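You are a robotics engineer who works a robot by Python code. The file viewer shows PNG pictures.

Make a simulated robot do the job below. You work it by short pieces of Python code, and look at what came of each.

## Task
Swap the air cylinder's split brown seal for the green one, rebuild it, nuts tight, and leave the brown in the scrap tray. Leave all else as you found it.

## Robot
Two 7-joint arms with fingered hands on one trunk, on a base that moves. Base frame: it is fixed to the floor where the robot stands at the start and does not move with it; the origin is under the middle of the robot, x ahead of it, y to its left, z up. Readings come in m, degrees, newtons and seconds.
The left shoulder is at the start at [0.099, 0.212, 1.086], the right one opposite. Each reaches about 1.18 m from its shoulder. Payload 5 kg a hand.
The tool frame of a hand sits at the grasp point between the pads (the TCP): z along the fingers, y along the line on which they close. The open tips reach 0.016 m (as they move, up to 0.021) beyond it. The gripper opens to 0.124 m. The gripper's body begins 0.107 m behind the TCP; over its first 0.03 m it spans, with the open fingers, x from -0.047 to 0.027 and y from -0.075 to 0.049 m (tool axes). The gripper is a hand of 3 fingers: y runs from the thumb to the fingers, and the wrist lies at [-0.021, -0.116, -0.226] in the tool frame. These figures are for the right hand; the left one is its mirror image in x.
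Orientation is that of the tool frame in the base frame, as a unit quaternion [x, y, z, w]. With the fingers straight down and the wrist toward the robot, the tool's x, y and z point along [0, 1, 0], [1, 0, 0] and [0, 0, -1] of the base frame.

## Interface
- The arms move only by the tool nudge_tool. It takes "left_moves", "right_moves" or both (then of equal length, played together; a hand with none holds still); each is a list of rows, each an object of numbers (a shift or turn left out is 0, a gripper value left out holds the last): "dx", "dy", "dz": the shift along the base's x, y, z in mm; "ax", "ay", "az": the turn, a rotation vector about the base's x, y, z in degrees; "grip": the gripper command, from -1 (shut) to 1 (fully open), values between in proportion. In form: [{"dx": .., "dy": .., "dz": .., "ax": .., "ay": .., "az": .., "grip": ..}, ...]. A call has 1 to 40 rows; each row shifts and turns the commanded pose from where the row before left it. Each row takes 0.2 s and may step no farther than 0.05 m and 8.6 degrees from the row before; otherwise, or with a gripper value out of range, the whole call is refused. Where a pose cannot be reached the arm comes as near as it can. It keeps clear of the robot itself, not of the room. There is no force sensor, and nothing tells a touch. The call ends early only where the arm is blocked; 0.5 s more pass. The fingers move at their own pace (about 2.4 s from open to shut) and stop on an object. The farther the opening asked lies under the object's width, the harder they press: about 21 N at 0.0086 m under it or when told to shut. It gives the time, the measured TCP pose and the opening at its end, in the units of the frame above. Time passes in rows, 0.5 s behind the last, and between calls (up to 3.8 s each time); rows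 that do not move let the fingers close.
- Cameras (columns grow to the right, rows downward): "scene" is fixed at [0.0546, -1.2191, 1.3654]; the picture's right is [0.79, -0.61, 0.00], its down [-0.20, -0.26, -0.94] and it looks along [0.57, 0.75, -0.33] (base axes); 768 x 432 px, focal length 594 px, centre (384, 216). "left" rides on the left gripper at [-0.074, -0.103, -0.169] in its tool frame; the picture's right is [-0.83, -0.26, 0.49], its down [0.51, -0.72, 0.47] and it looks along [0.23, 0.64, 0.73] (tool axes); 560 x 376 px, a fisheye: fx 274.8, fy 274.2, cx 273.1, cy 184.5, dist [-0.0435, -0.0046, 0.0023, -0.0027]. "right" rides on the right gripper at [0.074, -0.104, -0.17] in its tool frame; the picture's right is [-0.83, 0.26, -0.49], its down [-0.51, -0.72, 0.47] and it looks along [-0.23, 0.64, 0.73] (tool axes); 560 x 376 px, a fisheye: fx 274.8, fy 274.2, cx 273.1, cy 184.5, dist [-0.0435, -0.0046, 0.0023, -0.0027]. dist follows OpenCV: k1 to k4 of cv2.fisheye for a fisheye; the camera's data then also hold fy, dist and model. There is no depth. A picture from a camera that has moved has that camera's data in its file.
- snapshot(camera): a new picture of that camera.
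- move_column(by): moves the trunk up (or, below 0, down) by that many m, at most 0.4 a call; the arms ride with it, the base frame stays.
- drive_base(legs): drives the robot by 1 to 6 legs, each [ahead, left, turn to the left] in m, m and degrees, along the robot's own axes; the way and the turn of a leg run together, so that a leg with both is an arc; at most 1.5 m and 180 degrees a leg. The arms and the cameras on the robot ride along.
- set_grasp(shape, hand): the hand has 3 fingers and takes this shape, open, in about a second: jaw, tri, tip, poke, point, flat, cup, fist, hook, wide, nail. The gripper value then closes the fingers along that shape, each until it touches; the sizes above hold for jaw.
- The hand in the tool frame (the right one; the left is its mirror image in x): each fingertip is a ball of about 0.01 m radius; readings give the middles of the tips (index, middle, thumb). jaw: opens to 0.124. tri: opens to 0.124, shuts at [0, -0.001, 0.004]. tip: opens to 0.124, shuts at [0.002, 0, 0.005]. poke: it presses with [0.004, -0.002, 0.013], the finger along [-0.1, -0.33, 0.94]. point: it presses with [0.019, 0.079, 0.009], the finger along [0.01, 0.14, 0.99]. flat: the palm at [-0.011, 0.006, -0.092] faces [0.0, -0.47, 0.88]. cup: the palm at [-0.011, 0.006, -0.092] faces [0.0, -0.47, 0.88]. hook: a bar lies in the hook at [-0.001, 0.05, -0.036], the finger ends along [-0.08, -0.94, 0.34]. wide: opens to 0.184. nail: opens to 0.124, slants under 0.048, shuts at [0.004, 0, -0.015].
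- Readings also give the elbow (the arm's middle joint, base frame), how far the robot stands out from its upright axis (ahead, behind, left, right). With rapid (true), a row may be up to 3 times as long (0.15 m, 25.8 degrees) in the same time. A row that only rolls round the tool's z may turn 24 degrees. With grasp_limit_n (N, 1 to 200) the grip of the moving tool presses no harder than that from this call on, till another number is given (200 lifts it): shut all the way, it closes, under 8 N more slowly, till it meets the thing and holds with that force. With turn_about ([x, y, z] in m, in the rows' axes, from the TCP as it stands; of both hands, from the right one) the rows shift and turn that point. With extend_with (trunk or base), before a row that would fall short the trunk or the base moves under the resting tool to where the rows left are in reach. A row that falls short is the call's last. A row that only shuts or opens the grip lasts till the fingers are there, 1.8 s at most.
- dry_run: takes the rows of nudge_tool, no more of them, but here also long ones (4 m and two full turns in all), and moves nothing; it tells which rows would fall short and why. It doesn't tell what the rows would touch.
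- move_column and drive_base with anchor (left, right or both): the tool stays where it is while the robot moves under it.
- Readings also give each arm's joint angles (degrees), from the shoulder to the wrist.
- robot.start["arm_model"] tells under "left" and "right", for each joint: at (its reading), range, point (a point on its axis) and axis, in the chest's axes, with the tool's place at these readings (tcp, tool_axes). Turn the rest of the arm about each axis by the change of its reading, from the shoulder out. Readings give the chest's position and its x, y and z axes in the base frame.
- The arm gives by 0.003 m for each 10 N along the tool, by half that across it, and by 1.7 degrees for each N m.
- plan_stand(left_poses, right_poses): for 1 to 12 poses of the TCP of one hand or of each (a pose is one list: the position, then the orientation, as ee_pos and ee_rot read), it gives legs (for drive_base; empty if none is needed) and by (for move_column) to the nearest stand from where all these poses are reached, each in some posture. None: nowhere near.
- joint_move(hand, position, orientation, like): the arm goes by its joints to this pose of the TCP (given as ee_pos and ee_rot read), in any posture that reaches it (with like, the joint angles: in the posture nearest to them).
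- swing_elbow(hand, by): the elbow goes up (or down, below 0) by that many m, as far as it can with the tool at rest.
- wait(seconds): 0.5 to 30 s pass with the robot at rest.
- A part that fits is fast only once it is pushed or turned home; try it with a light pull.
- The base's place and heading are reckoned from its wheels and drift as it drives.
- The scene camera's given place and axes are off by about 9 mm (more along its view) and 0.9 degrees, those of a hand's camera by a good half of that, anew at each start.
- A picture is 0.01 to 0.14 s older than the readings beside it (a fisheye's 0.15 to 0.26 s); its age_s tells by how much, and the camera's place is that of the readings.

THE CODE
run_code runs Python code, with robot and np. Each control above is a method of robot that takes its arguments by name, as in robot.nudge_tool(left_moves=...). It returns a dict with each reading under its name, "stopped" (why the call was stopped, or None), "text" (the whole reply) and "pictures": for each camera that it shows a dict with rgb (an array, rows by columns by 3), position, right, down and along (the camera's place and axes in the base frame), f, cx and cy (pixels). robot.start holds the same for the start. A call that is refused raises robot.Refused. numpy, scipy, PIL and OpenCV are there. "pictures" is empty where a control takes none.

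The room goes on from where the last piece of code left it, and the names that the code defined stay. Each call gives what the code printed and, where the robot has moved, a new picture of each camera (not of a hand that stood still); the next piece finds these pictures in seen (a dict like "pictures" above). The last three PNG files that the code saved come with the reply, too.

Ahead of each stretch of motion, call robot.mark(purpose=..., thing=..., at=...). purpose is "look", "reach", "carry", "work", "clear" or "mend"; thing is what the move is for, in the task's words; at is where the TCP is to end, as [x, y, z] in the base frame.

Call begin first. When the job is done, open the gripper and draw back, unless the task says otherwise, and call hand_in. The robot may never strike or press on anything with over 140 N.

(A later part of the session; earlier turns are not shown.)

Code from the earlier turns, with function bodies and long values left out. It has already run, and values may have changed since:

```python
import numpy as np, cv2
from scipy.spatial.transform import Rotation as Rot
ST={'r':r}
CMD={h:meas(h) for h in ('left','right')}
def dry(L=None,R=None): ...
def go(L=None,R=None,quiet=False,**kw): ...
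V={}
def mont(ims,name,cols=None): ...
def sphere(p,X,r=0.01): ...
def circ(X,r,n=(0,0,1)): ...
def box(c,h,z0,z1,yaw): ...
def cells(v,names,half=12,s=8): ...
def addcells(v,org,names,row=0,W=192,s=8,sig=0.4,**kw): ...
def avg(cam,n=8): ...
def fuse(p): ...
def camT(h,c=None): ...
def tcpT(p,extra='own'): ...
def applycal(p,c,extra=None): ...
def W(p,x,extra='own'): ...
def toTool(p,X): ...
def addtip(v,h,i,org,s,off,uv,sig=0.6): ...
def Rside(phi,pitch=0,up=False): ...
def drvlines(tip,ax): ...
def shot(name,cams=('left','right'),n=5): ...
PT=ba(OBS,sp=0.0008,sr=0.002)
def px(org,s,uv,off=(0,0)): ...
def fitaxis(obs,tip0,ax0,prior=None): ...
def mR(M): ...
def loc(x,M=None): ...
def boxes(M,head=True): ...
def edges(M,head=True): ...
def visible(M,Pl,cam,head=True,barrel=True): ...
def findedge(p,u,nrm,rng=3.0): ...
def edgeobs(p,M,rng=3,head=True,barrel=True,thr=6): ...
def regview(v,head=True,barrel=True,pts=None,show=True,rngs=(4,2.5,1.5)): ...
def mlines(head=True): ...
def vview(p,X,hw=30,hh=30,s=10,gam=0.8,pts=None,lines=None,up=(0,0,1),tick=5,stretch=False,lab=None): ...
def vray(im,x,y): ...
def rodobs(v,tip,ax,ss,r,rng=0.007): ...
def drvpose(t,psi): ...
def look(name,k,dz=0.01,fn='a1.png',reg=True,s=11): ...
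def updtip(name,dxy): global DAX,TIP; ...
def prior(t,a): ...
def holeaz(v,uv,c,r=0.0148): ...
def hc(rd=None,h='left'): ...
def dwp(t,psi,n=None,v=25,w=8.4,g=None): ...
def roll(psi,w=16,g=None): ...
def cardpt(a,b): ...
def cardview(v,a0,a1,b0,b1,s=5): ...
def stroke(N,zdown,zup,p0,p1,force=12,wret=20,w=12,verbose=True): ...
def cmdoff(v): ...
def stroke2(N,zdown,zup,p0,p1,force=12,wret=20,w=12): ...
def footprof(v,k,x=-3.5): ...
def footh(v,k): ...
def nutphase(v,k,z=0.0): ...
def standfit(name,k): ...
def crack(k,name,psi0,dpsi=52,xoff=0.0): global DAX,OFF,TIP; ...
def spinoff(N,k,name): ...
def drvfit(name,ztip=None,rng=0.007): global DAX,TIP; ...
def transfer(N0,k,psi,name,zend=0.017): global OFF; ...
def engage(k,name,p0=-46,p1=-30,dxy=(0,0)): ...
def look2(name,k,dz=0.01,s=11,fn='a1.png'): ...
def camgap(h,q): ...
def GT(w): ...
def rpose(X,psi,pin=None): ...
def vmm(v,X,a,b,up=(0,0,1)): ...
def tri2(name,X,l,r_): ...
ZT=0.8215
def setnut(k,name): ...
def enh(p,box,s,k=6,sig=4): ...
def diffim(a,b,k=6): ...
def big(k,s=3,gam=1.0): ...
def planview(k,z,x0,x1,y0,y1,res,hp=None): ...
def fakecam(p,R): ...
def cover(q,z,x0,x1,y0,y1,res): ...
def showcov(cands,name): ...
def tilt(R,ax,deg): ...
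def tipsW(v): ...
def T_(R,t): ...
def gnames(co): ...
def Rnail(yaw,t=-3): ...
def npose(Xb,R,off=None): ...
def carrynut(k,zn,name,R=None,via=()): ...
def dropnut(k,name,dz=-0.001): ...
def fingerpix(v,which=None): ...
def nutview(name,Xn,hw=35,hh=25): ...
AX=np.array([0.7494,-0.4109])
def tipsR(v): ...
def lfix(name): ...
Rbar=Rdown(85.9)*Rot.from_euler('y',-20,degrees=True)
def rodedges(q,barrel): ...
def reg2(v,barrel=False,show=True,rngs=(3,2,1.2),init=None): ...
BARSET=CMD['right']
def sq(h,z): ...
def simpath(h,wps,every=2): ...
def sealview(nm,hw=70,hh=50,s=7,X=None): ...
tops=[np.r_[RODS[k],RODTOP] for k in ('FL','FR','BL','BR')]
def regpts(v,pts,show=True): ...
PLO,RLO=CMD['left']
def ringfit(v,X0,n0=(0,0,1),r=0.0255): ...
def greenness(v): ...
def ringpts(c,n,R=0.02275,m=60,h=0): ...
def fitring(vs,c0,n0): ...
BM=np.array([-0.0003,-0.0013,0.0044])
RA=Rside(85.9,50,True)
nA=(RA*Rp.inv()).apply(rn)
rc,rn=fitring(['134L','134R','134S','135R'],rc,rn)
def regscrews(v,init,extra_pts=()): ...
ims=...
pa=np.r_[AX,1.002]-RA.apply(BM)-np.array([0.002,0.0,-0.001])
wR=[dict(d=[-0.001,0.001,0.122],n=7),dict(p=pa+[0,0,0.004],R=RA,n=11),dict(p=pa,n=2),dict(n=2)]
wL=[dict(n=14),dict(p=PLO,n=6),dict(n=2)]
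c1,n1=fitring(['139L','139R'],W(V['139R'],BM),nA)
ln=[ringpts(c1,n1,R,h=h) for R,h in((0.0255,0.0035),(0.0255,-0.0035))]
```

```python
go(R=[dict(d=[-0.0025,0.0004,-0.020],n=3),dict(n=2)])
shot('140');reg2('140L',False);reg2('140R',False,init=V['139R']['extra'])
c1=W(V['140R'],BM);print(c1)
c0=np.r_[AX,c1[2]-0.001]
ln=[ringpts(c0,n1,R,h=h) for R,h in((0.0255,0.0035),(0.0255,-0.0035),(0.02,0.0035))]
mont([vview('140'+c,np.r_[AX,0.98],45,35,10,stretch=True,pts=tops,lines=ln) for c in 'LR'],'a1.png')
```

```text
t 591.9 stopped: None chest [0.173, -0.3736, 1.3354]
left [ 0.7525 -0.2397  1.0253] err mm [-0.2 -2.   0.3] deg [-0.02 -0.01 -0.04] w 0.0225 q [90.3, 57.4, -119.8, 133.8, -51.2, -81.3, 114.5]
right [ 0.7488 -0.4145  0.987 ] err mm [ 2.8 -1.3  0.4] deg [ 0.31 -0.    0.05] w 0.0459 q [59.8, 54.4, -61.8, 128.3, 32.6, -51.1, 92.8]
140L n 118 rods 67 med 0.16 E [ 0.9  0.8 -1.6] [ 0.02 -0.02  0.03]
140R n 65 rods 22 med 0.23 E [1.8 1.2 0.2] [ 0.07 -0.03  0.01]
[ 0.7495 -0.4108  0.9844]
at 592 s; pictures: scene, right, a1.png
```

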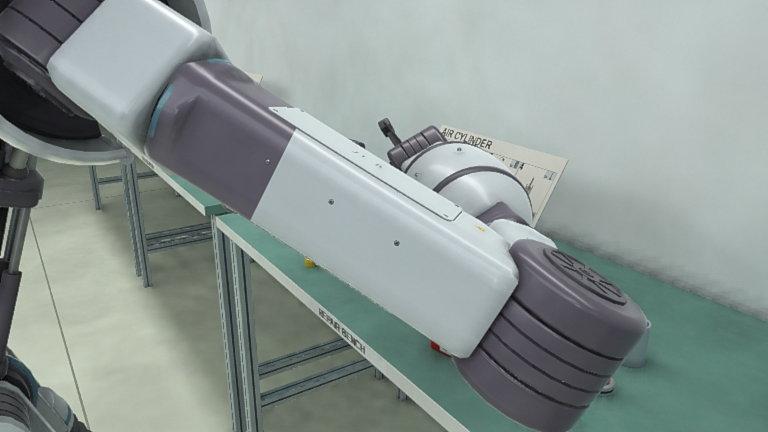

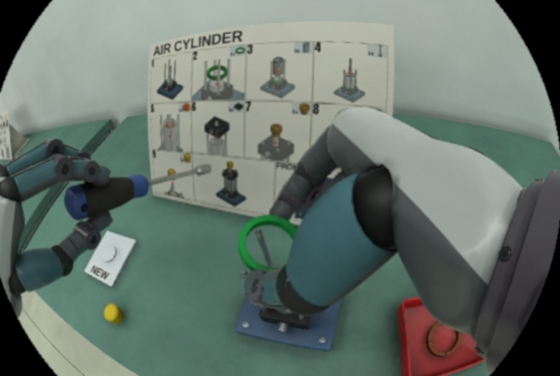

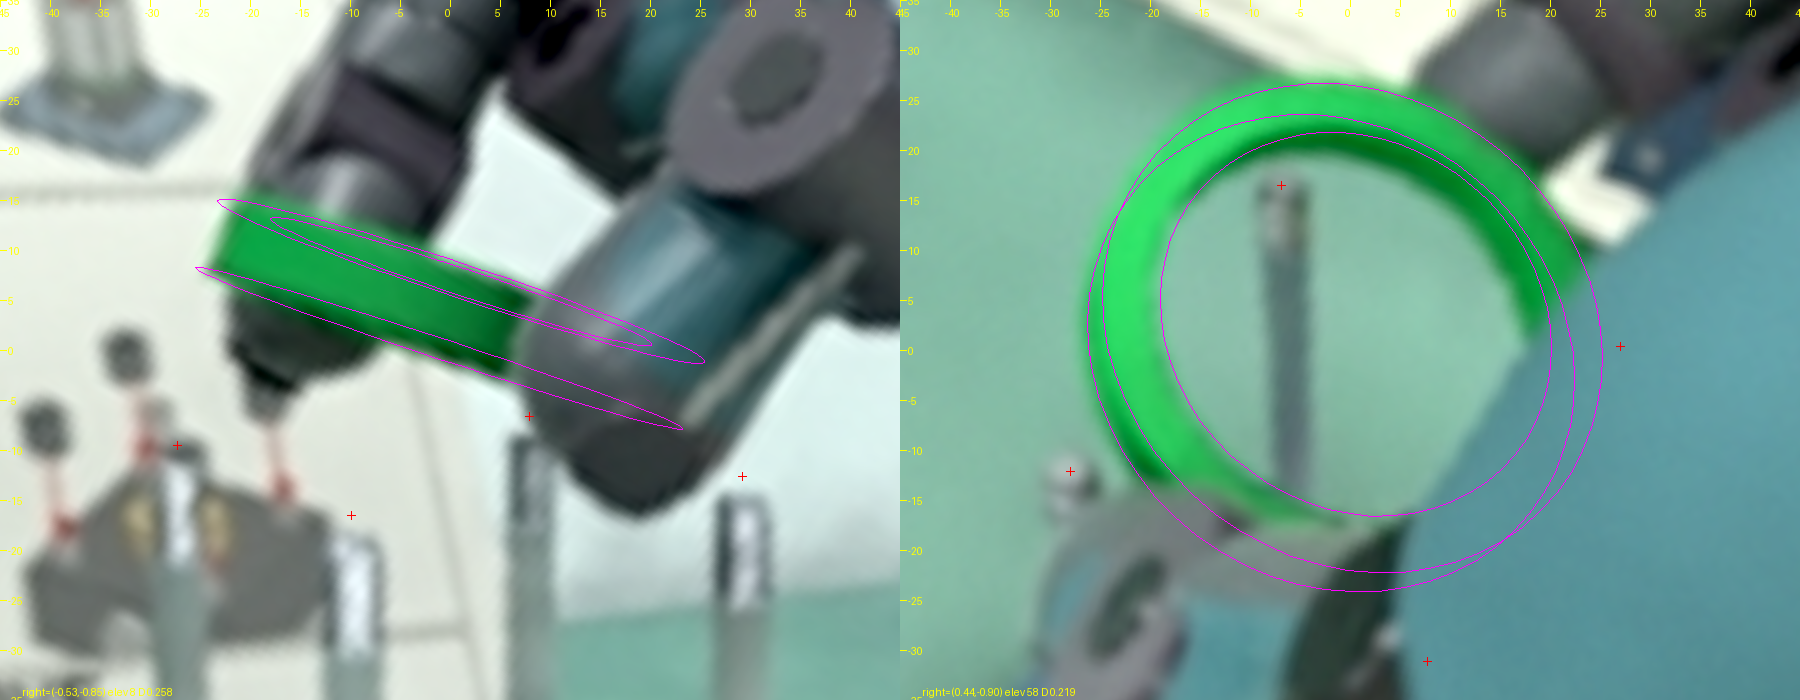

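```python
def ringchk(nm,z):
    shot(nm);reg2(nm+'L',False,show=False);reg2(nm+'R',False,init=V['140R']['extra'],show=False)
    c=W(V[nm+'R'],BM);print(nm,c,ST['r']['right_grip_width'])
    c0=np.r_[AX,z]
    ln=[ringpts(c0,n1,R,h=h) for R,h in((0.0255,0.0035),(0.0255,-0.0035))]
    return [vview(nm+c_,c0,45,35,10,stretch=True,lines=ln,lab=nm) for c_ in 'LR']
go(R=[dict(d=[0,0,-0.032],n=6)])
ims=ringchk('141',0.9514)
if ST['r']['right_grip_width']>0.044 and abs(ST['r']['right_ee_pos'][2]-CMD['right'][0][2])<0.003:
    go(R=[dict(d=[0,0,-0.063],n=7),dict(n=1)])
    ims+=ringchk('142',0.8884)
mont(ims,'a1.png',2)
```

```text
t 593.6 stopped: None chest [0.1731, -0.3736, 1.3353]
left [ 0.7526 -0.2397  1.0252] err mm [-0.1 -2.   0.2] deg [-0.02 -0.01 -0.04] w 0.0225 q [90.3, 57.4, -119.8, 133.8, -51.2, -81.3, 114.5]
right [ 0.7498 -0.4153  0.9568] err mm [ 3.8 -2.1  2.2] deg [ 0.31 -0.    0.05] w 0.0459 q [57.7, 54.0, -63.1, 126.3, 29.5, -48.4, 93.2]
141 [ 0.7507 -0.4111  0.9526] 0.0459
t 595.3 stopped: None chest [0.173, -0.3731, 1.3353]
left [ 0.7525 -0.2398  1.025 ] err mm [-0.2 -2.1  0. ] deg [ 0.01 -0.05  0.08] w 0.0225 q [90.2, 57.3, -119.9, 133.6, -51.2, -81.3, 114.6]
right [ 0.7479 -0.416   0.8923] err mm [ 1.9 -2.8  0.7] deg [ 0.31 -0.    0.05] w 0.0459 q [52.8, 52.3, -64.7, 121.6, 23.5, -43.2, 93.6]
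142 [ 0.7502 -0.4103  0.8915] 0.0459
at 595 s; pictures: scene, right, a1.png
```

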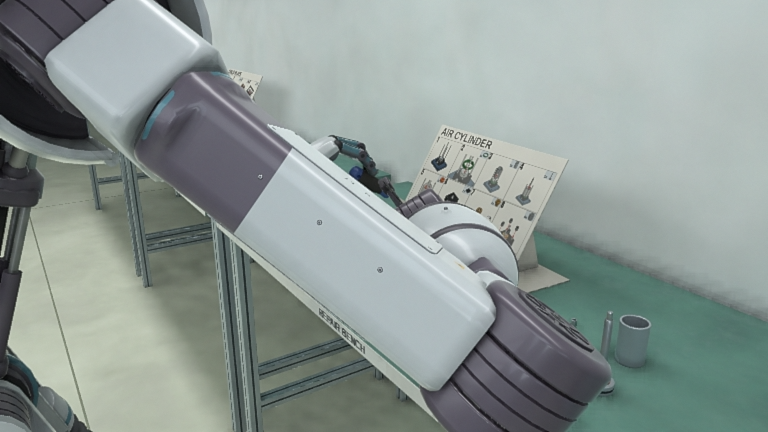

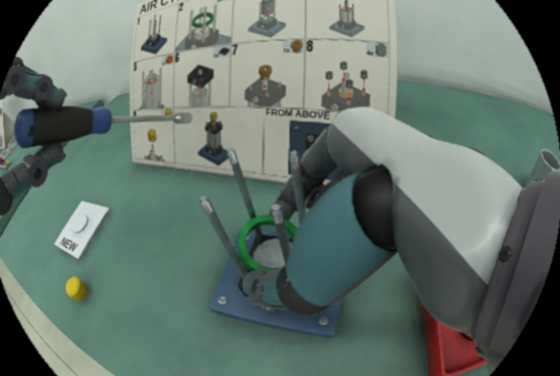

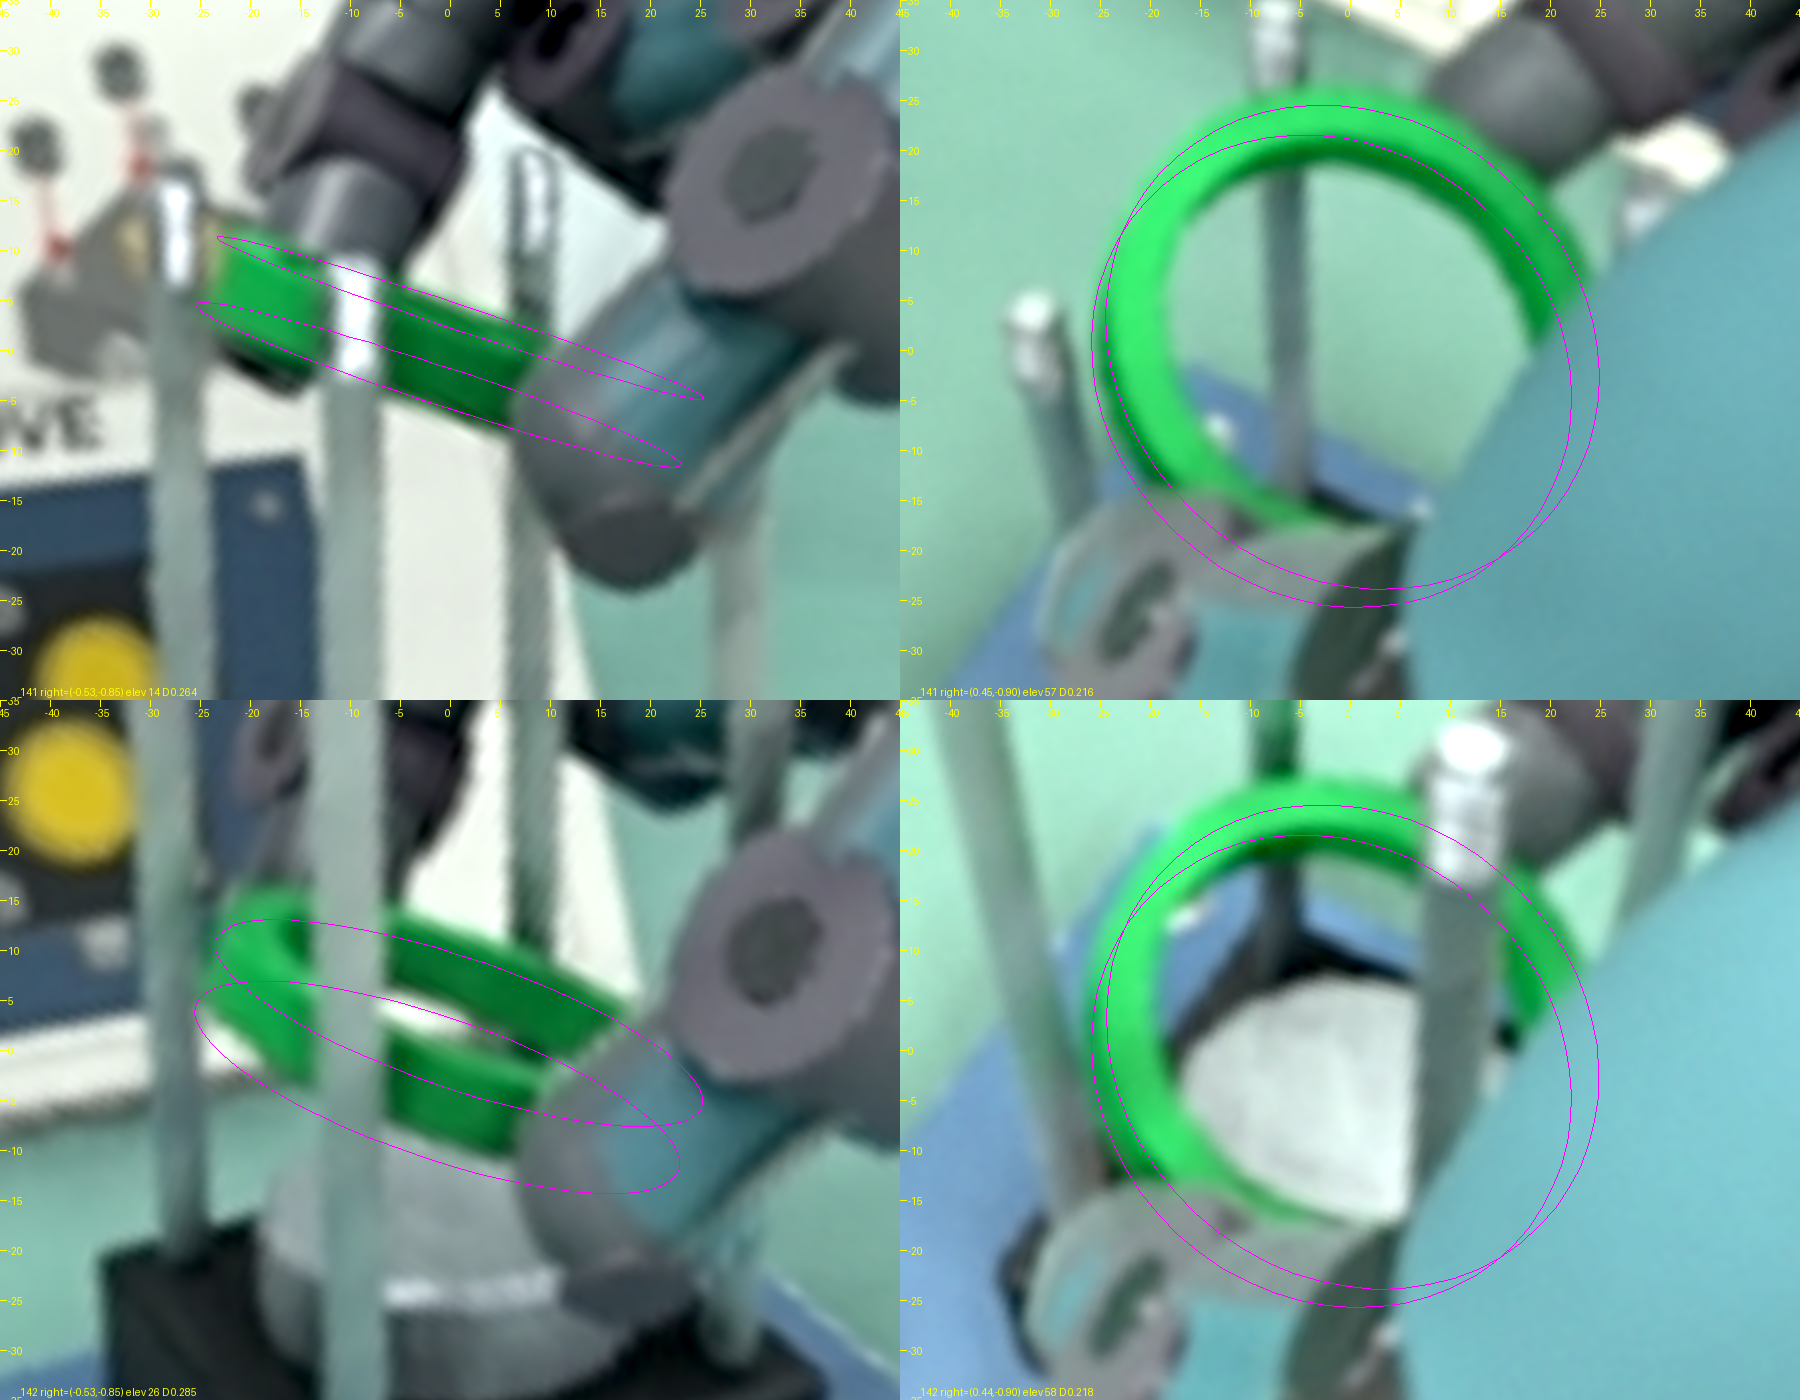

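```python
robot.mark(purpose="work",thing="green seal",at=list(CMD['right'][0]+[0,0,-0.022]))
go(R=[dict(d=[-0.0008,-0.0004,-0.008],n=2),dict(d=[0,0,-0.008],n=4),dict(n=1)])
n1=np.array([0,0,1.])
ims=ringchk('143',0.875)
mont(ims,'a1.png',2)
```

```text
t 596.8 stopped: None chest [0.173, -0.3731, 1.3354]
left [ 0.7526 -0.2398  1.0249] err mm [-0.1 -2.1 -0.1] deg [ 0.01 -0.05  0.08] w 0.0225 q [90.2, 57.3, -119.9, 133.6, -51.2, -81.3, 114.6]
right [ 0.7476 -0.4144  0.8769] err mm [ 2.4 -0.8  1.3] deg [ 0.23 -0.08  0.02] w 0.0464 q [51.5, 51.8, -64.7, 120.4, 22.2, -42.2, 93.6]
143 [ 0.7496 -0.4106  0.8737] 0.0464
at 597 s; pictures: scene, right, a1.png
```

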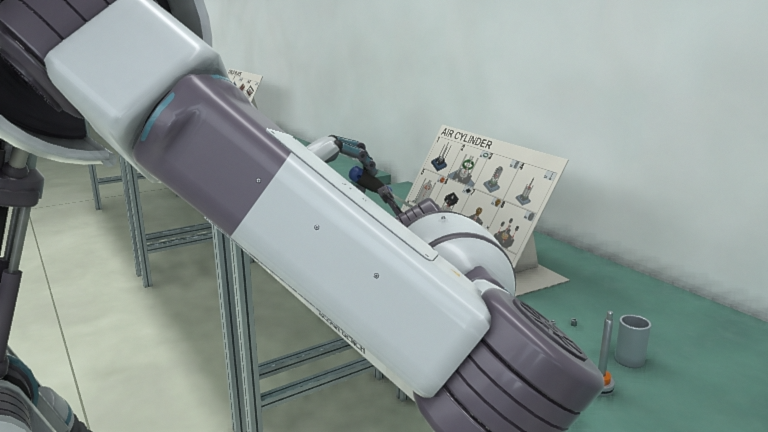

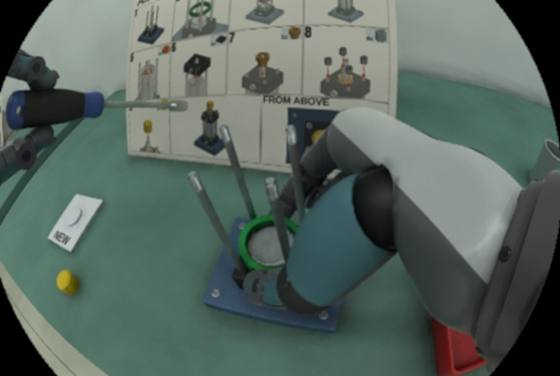

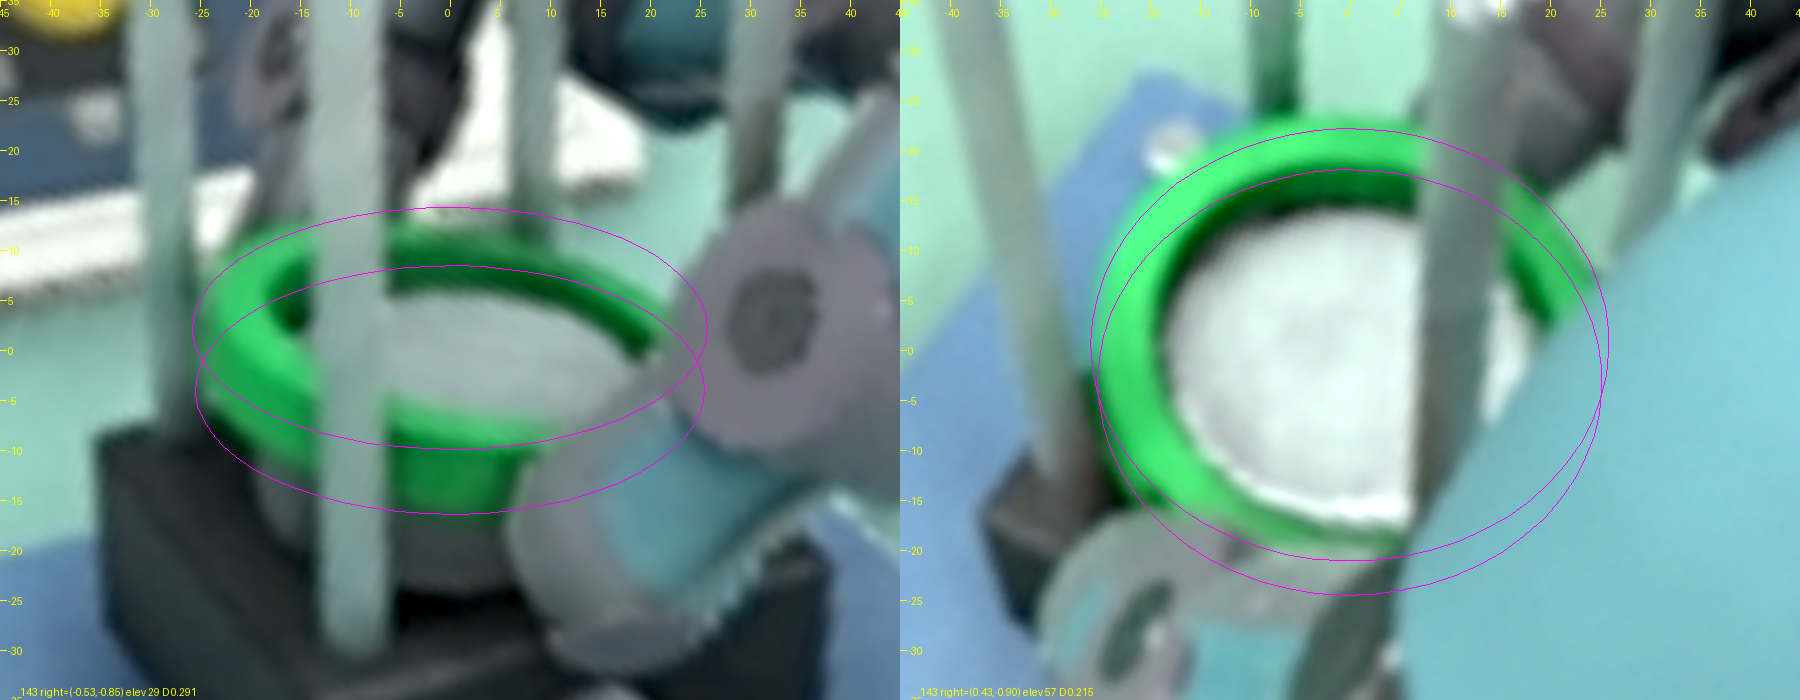

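```python
go(R=[dict(d=[0,0,-0.007],n=4),dict(n=1)])
ims=ringchk('144',0.867)
mont(ims,'a1.png',2)
```

```text
t 598.0 stopped: None chest [0.1728, -0.3729, 1.3354]
left [ 0.7524 -0.2396  1.025 ] err mm [-0.3 -1.9  0. ] deg [-0.02 -0.01 -0.04] w 0.0225 q [90.1, 57.2, -119.9, 133.6, -51.2, -81.3, 114.6]
right [ 0.7467 -0.4144  0.8711] err mm [ 1.5 -0.8  2.5] deg [ 0.22 -0.28  0.12] w 0.0468 q [50.9, 51.6, -64.6, 119.9, 21.5, -41.5, 93.5]
144 [ 0.7497 -0.4103  0.8668] 0.0468
at 598 s; pictures: scene, right, a1.png
```

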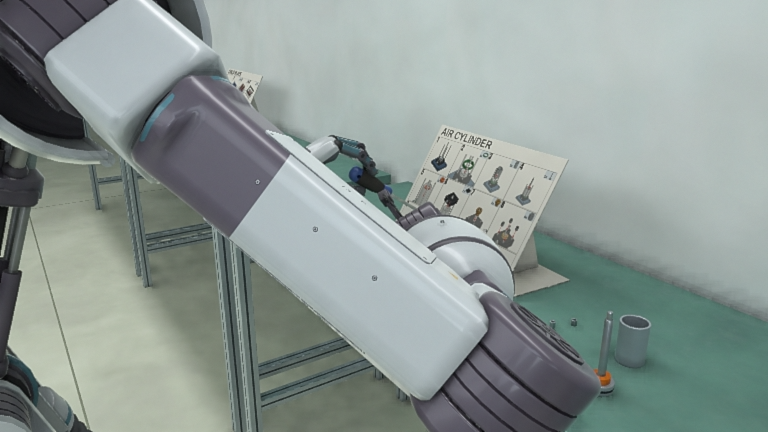

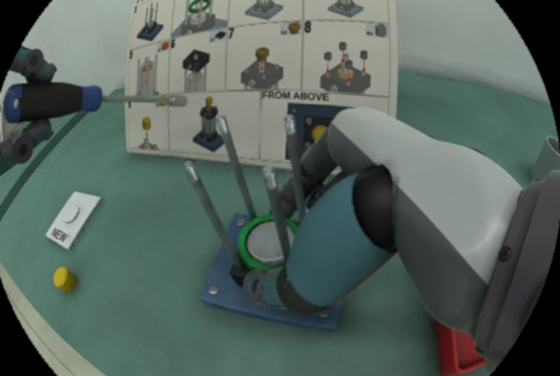

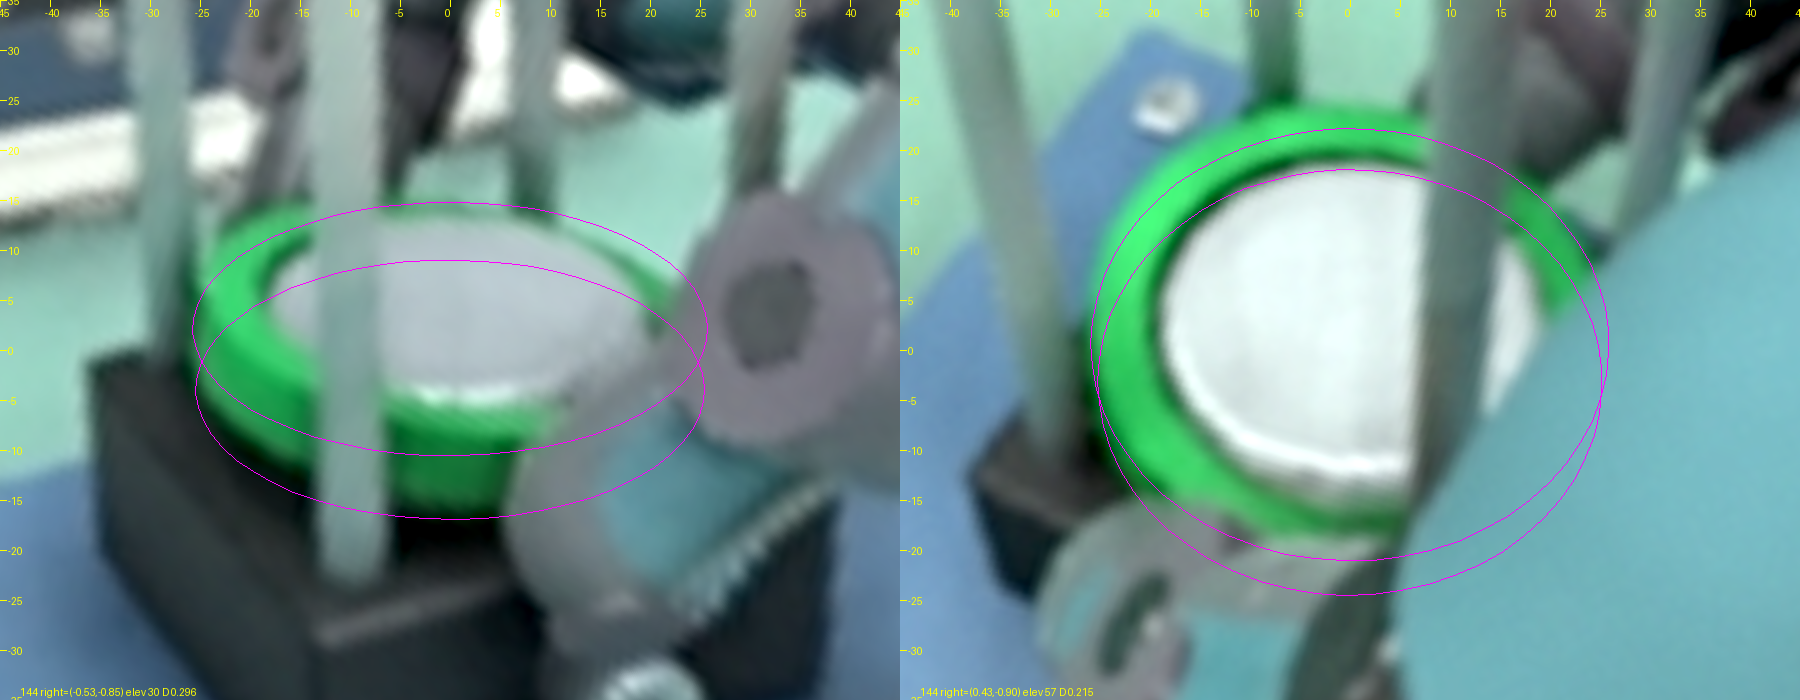

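```python
go(R=[dict(n=1,g=GT(0.060)),dict(n=1)])
shot('145');reg2('145L',False,show=False);reg2('145R',False,init=V['144R']['extra'],show=False)
Xs=np.r_[AX,0.862]
mont([vview(k,Xs,45,30,10,stretch=True,lab=k) for k in ('145L','145R','109L','114R')],'a1.png',2)
```

```text
t 599.5 stopped: None chest [0.1728, -0.373, 1.3354]
left [ 0.7525 -0.2397  1.0254] err mm [-0.2 -2.   0.4] deg [ 0.01 -0.05  0.08] w 0.0233 q [90.2, 57.3, -119.9, 133.6, -51.2, -81.3, 114.6]
right [ 0.7474 -0.415   0.8698] err mm [ 2.2 -1.4  1.2] deg [ 0.23 -0.08  0.02] w 0.0612 q [50.8, 51.6, -64.6, 119.8, 21.4, -41.5, 93.5]
at 600 s; pictures: scene, right, a1.png
```

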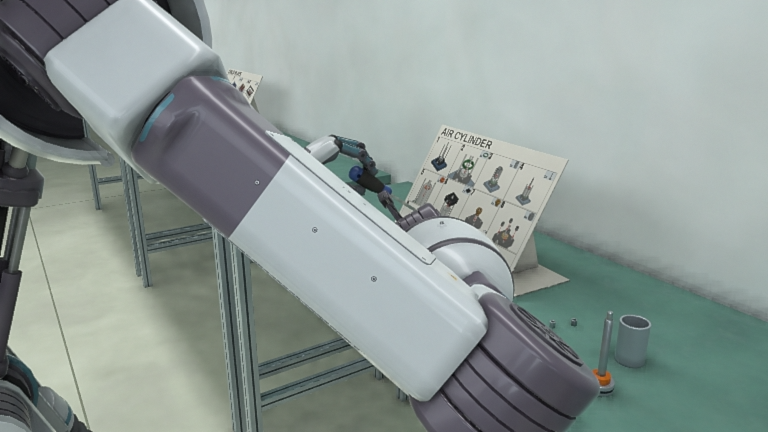

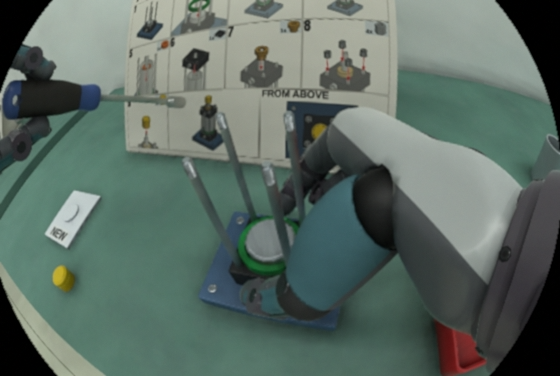

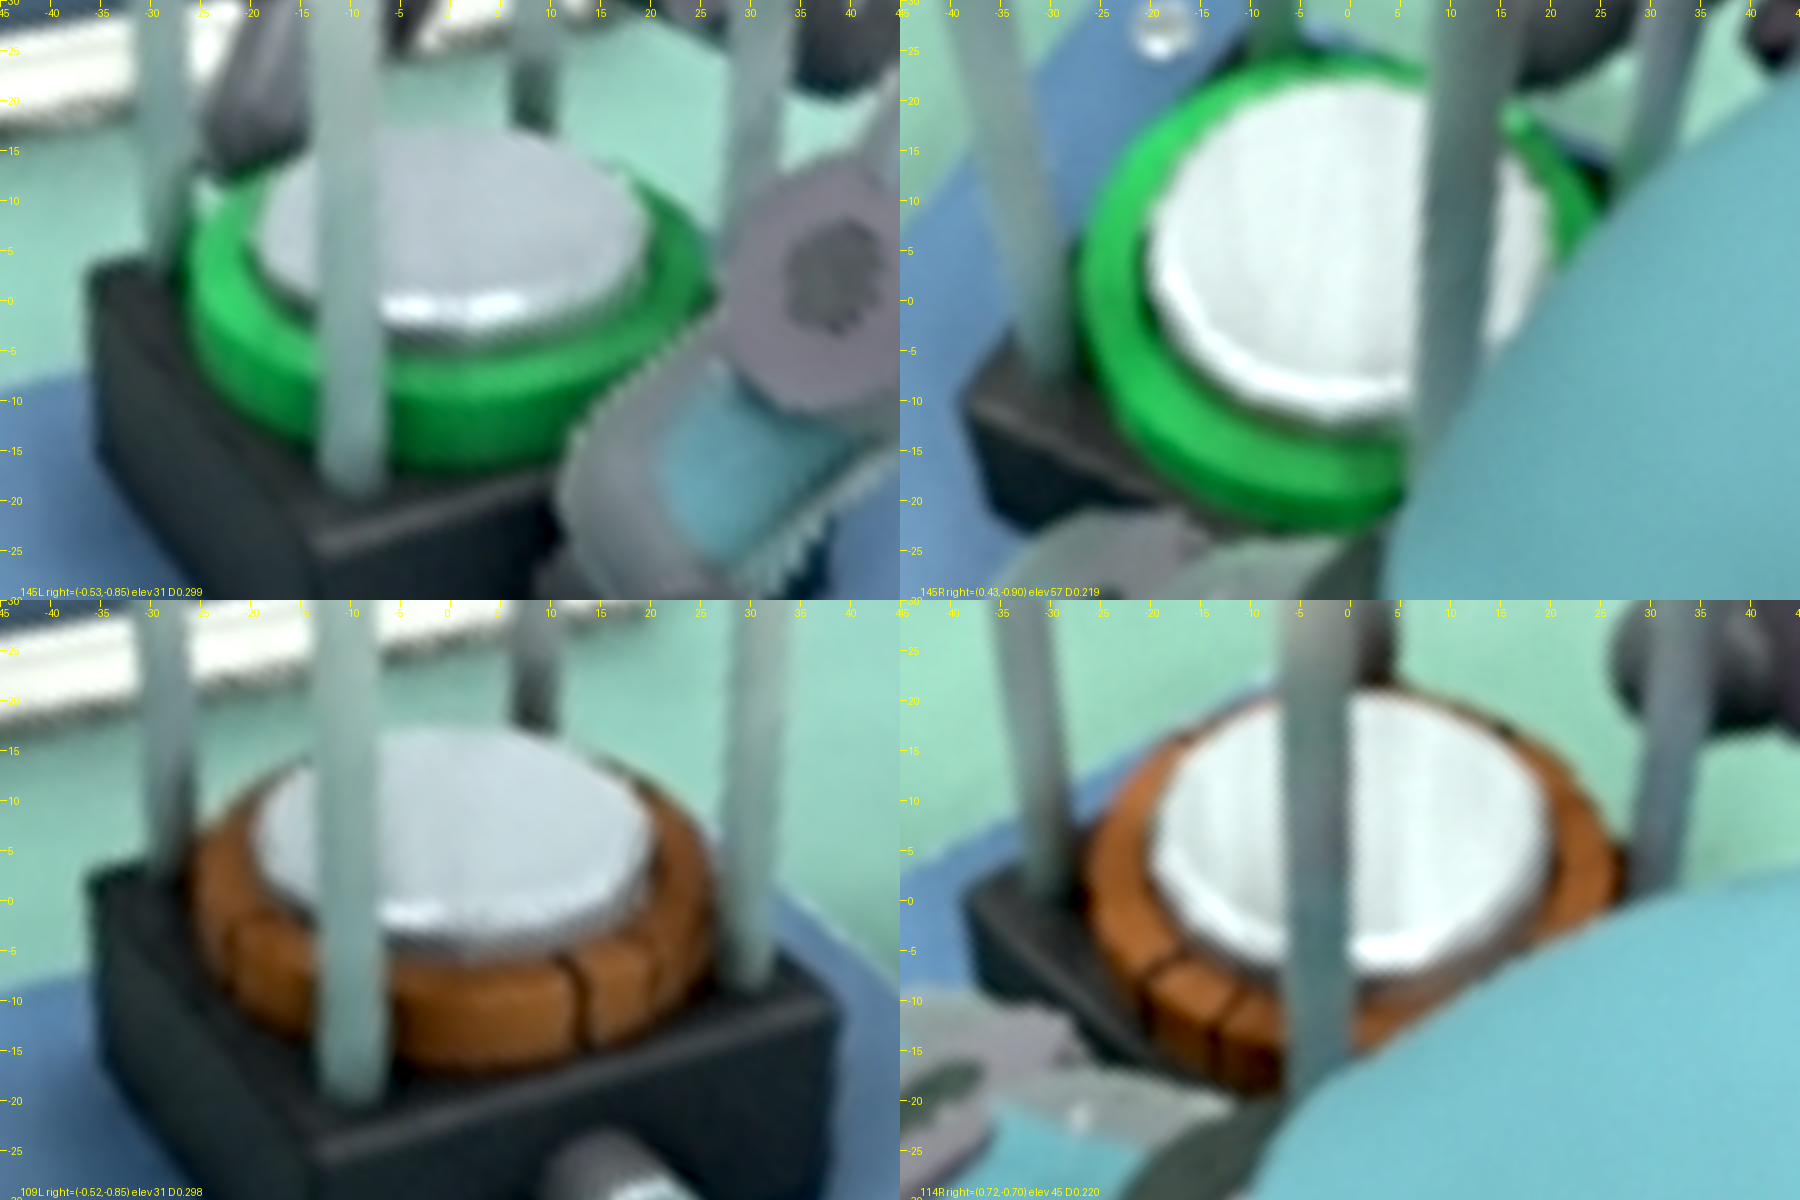

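```python
robot.mark(purpose="clear",thing="green seal",at=[0.745,-0.475,0.91])
go(R=[dict(d=[-0.002,-0.02,0.012],n=1,g=GT(0.068)),dict(d=[0,-0.04,0.03],n=2)],quiet=True)
pb2=BARSET[0]+[0,0,-0.0045]
robot.mark(purpose="reach",thing="barrel",at=list(pb2))
go(R=[dict(p=[0.80,-0.58,0.985],R=Rot.concatenate([RA,Rbar]).mean(),n=5),dict(p=[0.875,-0.76,0.975],R=Rbar,n=6),dict(p=pb2+[0,0,0.045],n=2),dict(p=pb2+[0,0,0.01],n=2),dict(p=pb2,n=1),dict(n=2)])
shot('146',('right',))
def rimfit(v,X0,r,zfix=None):
    pass
print(tipsR('146'),W(V['146R'],BM))
Xs=np.r_[BARSET[0][:2],ZT+0.074]
mont([vview(k,Xs,45,45,7,stretch=True,lab=k,pts=[W(V[k],BM)],lines=[circ(np.r_[W(V[k],BM)[:2],ZT+0.074],0.0222),circ(np.r_[W(V[k],BM)[:2],ZT],0.0222)]) for k in ('146R','111R','110R')],'a1.png')
```

```text
Traceback (most recent call last):
  File "code181", line 6, in <module>
    go(R=[dict(p=[0.80,-0.58,0.985],R=Rot.concatenate([RA,Rbar]).mean(),n=5),dict(p=[0.875,-0.76,0.975],R=Rbar,n=6),dict(p=pb2+[0,0,0.045],n=2),dict(p=pb2+[0,0,0.01],n=2),dict(p=pb2,n=1),dict(n=2)])
    ~~^^^^^^^^^^^^^^^^^^^^^^^^^^^^^^^^^^^^^^^^^^^^^^^^^^^^^^^^^^^^^^^^^^^^^^^^^^^^^^^^^^^^^^^^^^^^^^^^^^^^^^^^^^^^^^^^^^^^^^^^^^^^^^^^^^^^^^^^^^^^^^^^^^^^^^^^^^^^^^^^^^^^^^^^^^^^^^^^^^^^^^^^^^^^^^^^
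  File "code9", line 43, in go
    r=robot.nudge_tool(**{k:v[i:i+40] for k,v in a.items()},**kw)
Refused: row 1 steps farther than a row can; nothing moved
at 601 s; pictures: scene, right
```

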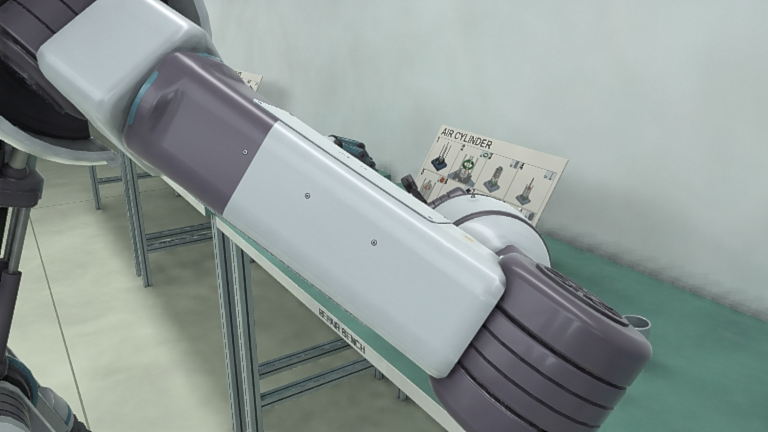

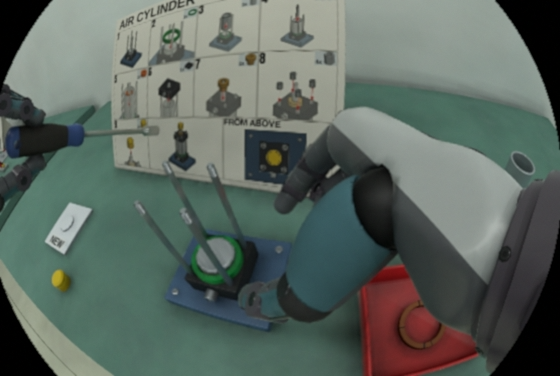

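```python
go(R=[dict(p=[0.80,-0.58,0.985],R=Rot.concatenate([RA,Rbar]).mean()),dict(p=[0.875,-0.76,0.975],R=Rbar),dict(p=pb2+[0,0,0.045],n=2),dict(p=pb2+[0,0,0.01],n=2),dict(p=pb2,n=1),dict(n=2)])
shot('146',('right',))
print(tipsR('146'),W(V['146R'],BM))
Xs=np.r_[BARSET[0][:2],ZT+0.074]
mont([vview(k,Xs,45,45,7,stretch=True,lab=k,pts=[W(V[k],BM)],lines=[circ(np.r_[W(V[k],BM)[:2],ZT+0.074],0.0222),circ(np.r_[W(V[k],BM)[:2],ZT],0.0222)]) for k in ('146R','111R','110R')],'a1.png')
```

```text
t 605.1 stopped: None chest [0.1741, -0.3726, 1.3347]
left [ 0.7523 -0.2396  1.0253] err mm [-0.4 -1.9  0.3] deg [-0.02 -0.01 -0.04] w 0.0233 q [90.4, 57.4, -119.8, 133.8, -51.2, -81.3, 114.5]
right [ 0.8866 -0.785   0.8802] err mm [1.6 0.  0.9] deg [0.24 0.52 0.18] w 0.0667 q [77.7, 63.5, -76.3, 82.2, 115.7, -49.7, -92.2]
[array([ 0.8914, -0.7412,  0.8761]), array([ 0.8795, -0.7903,  0.9387]), array([ 0.8847, -0.8299,  0.8774])] [ 0.8885 -0.7868  0.8762]
at 605 s; pictures: scene, right, a1.png
```

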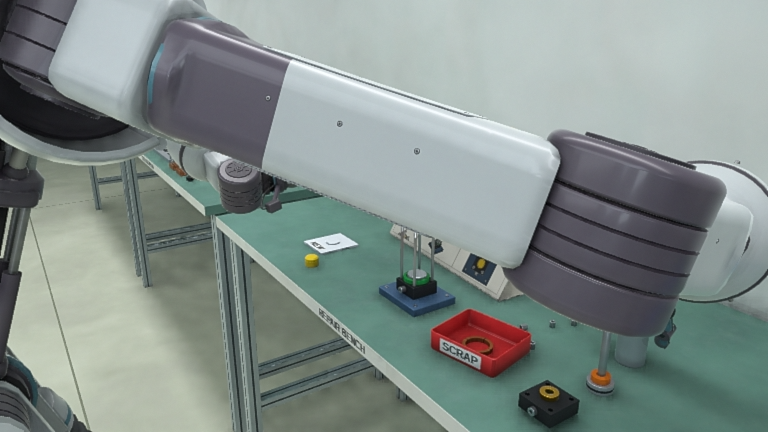

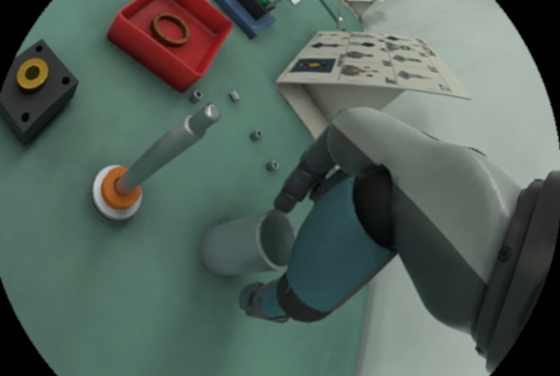

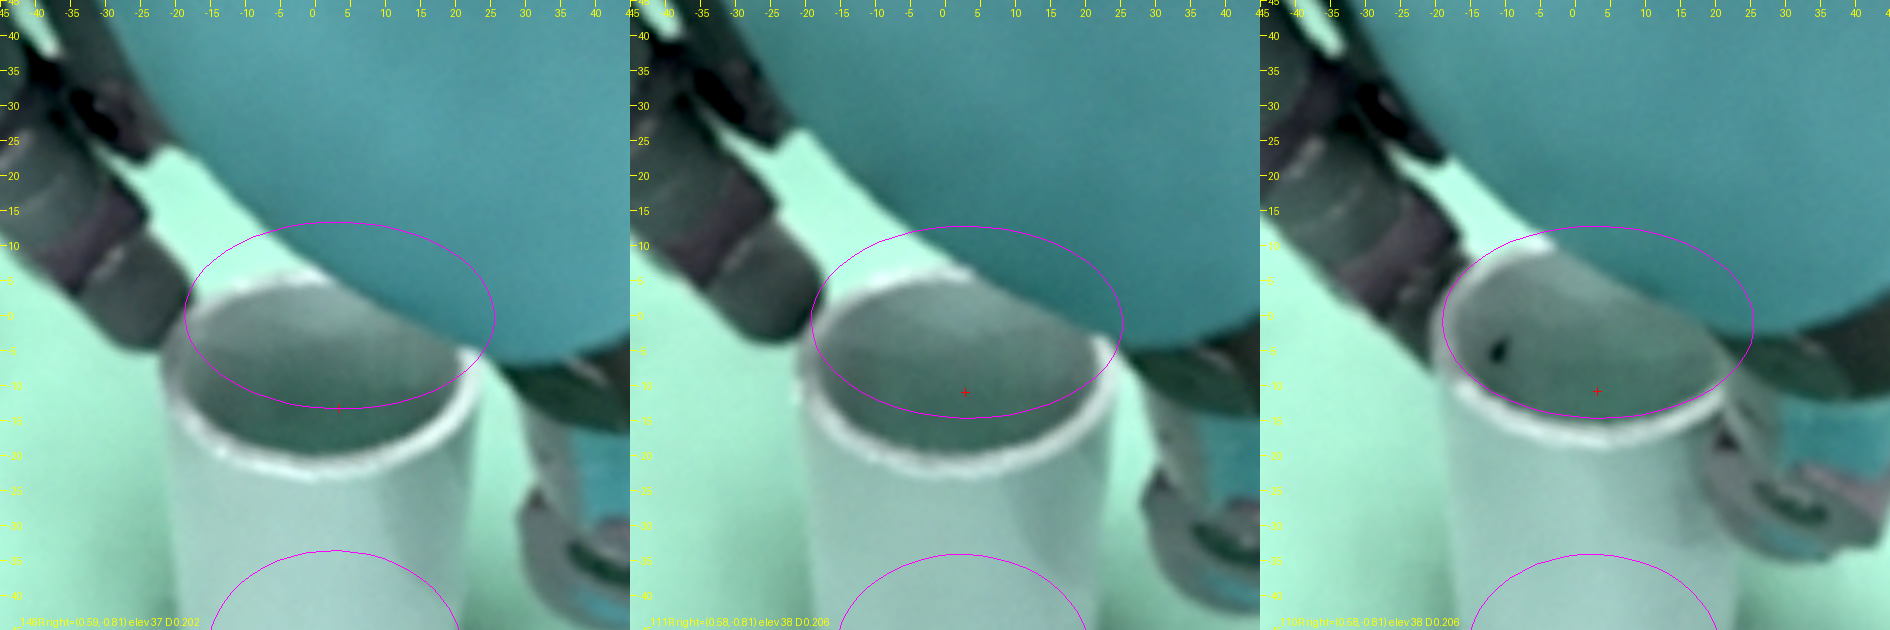

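```python
import inspect
shot('147',('left','right','scene'))
mont([big('147R',2),big('147L',2)],'a.png',1)
big('147S',2).save('b.png')
```

```text
at 605 s; pictures: a.png, b.png
```

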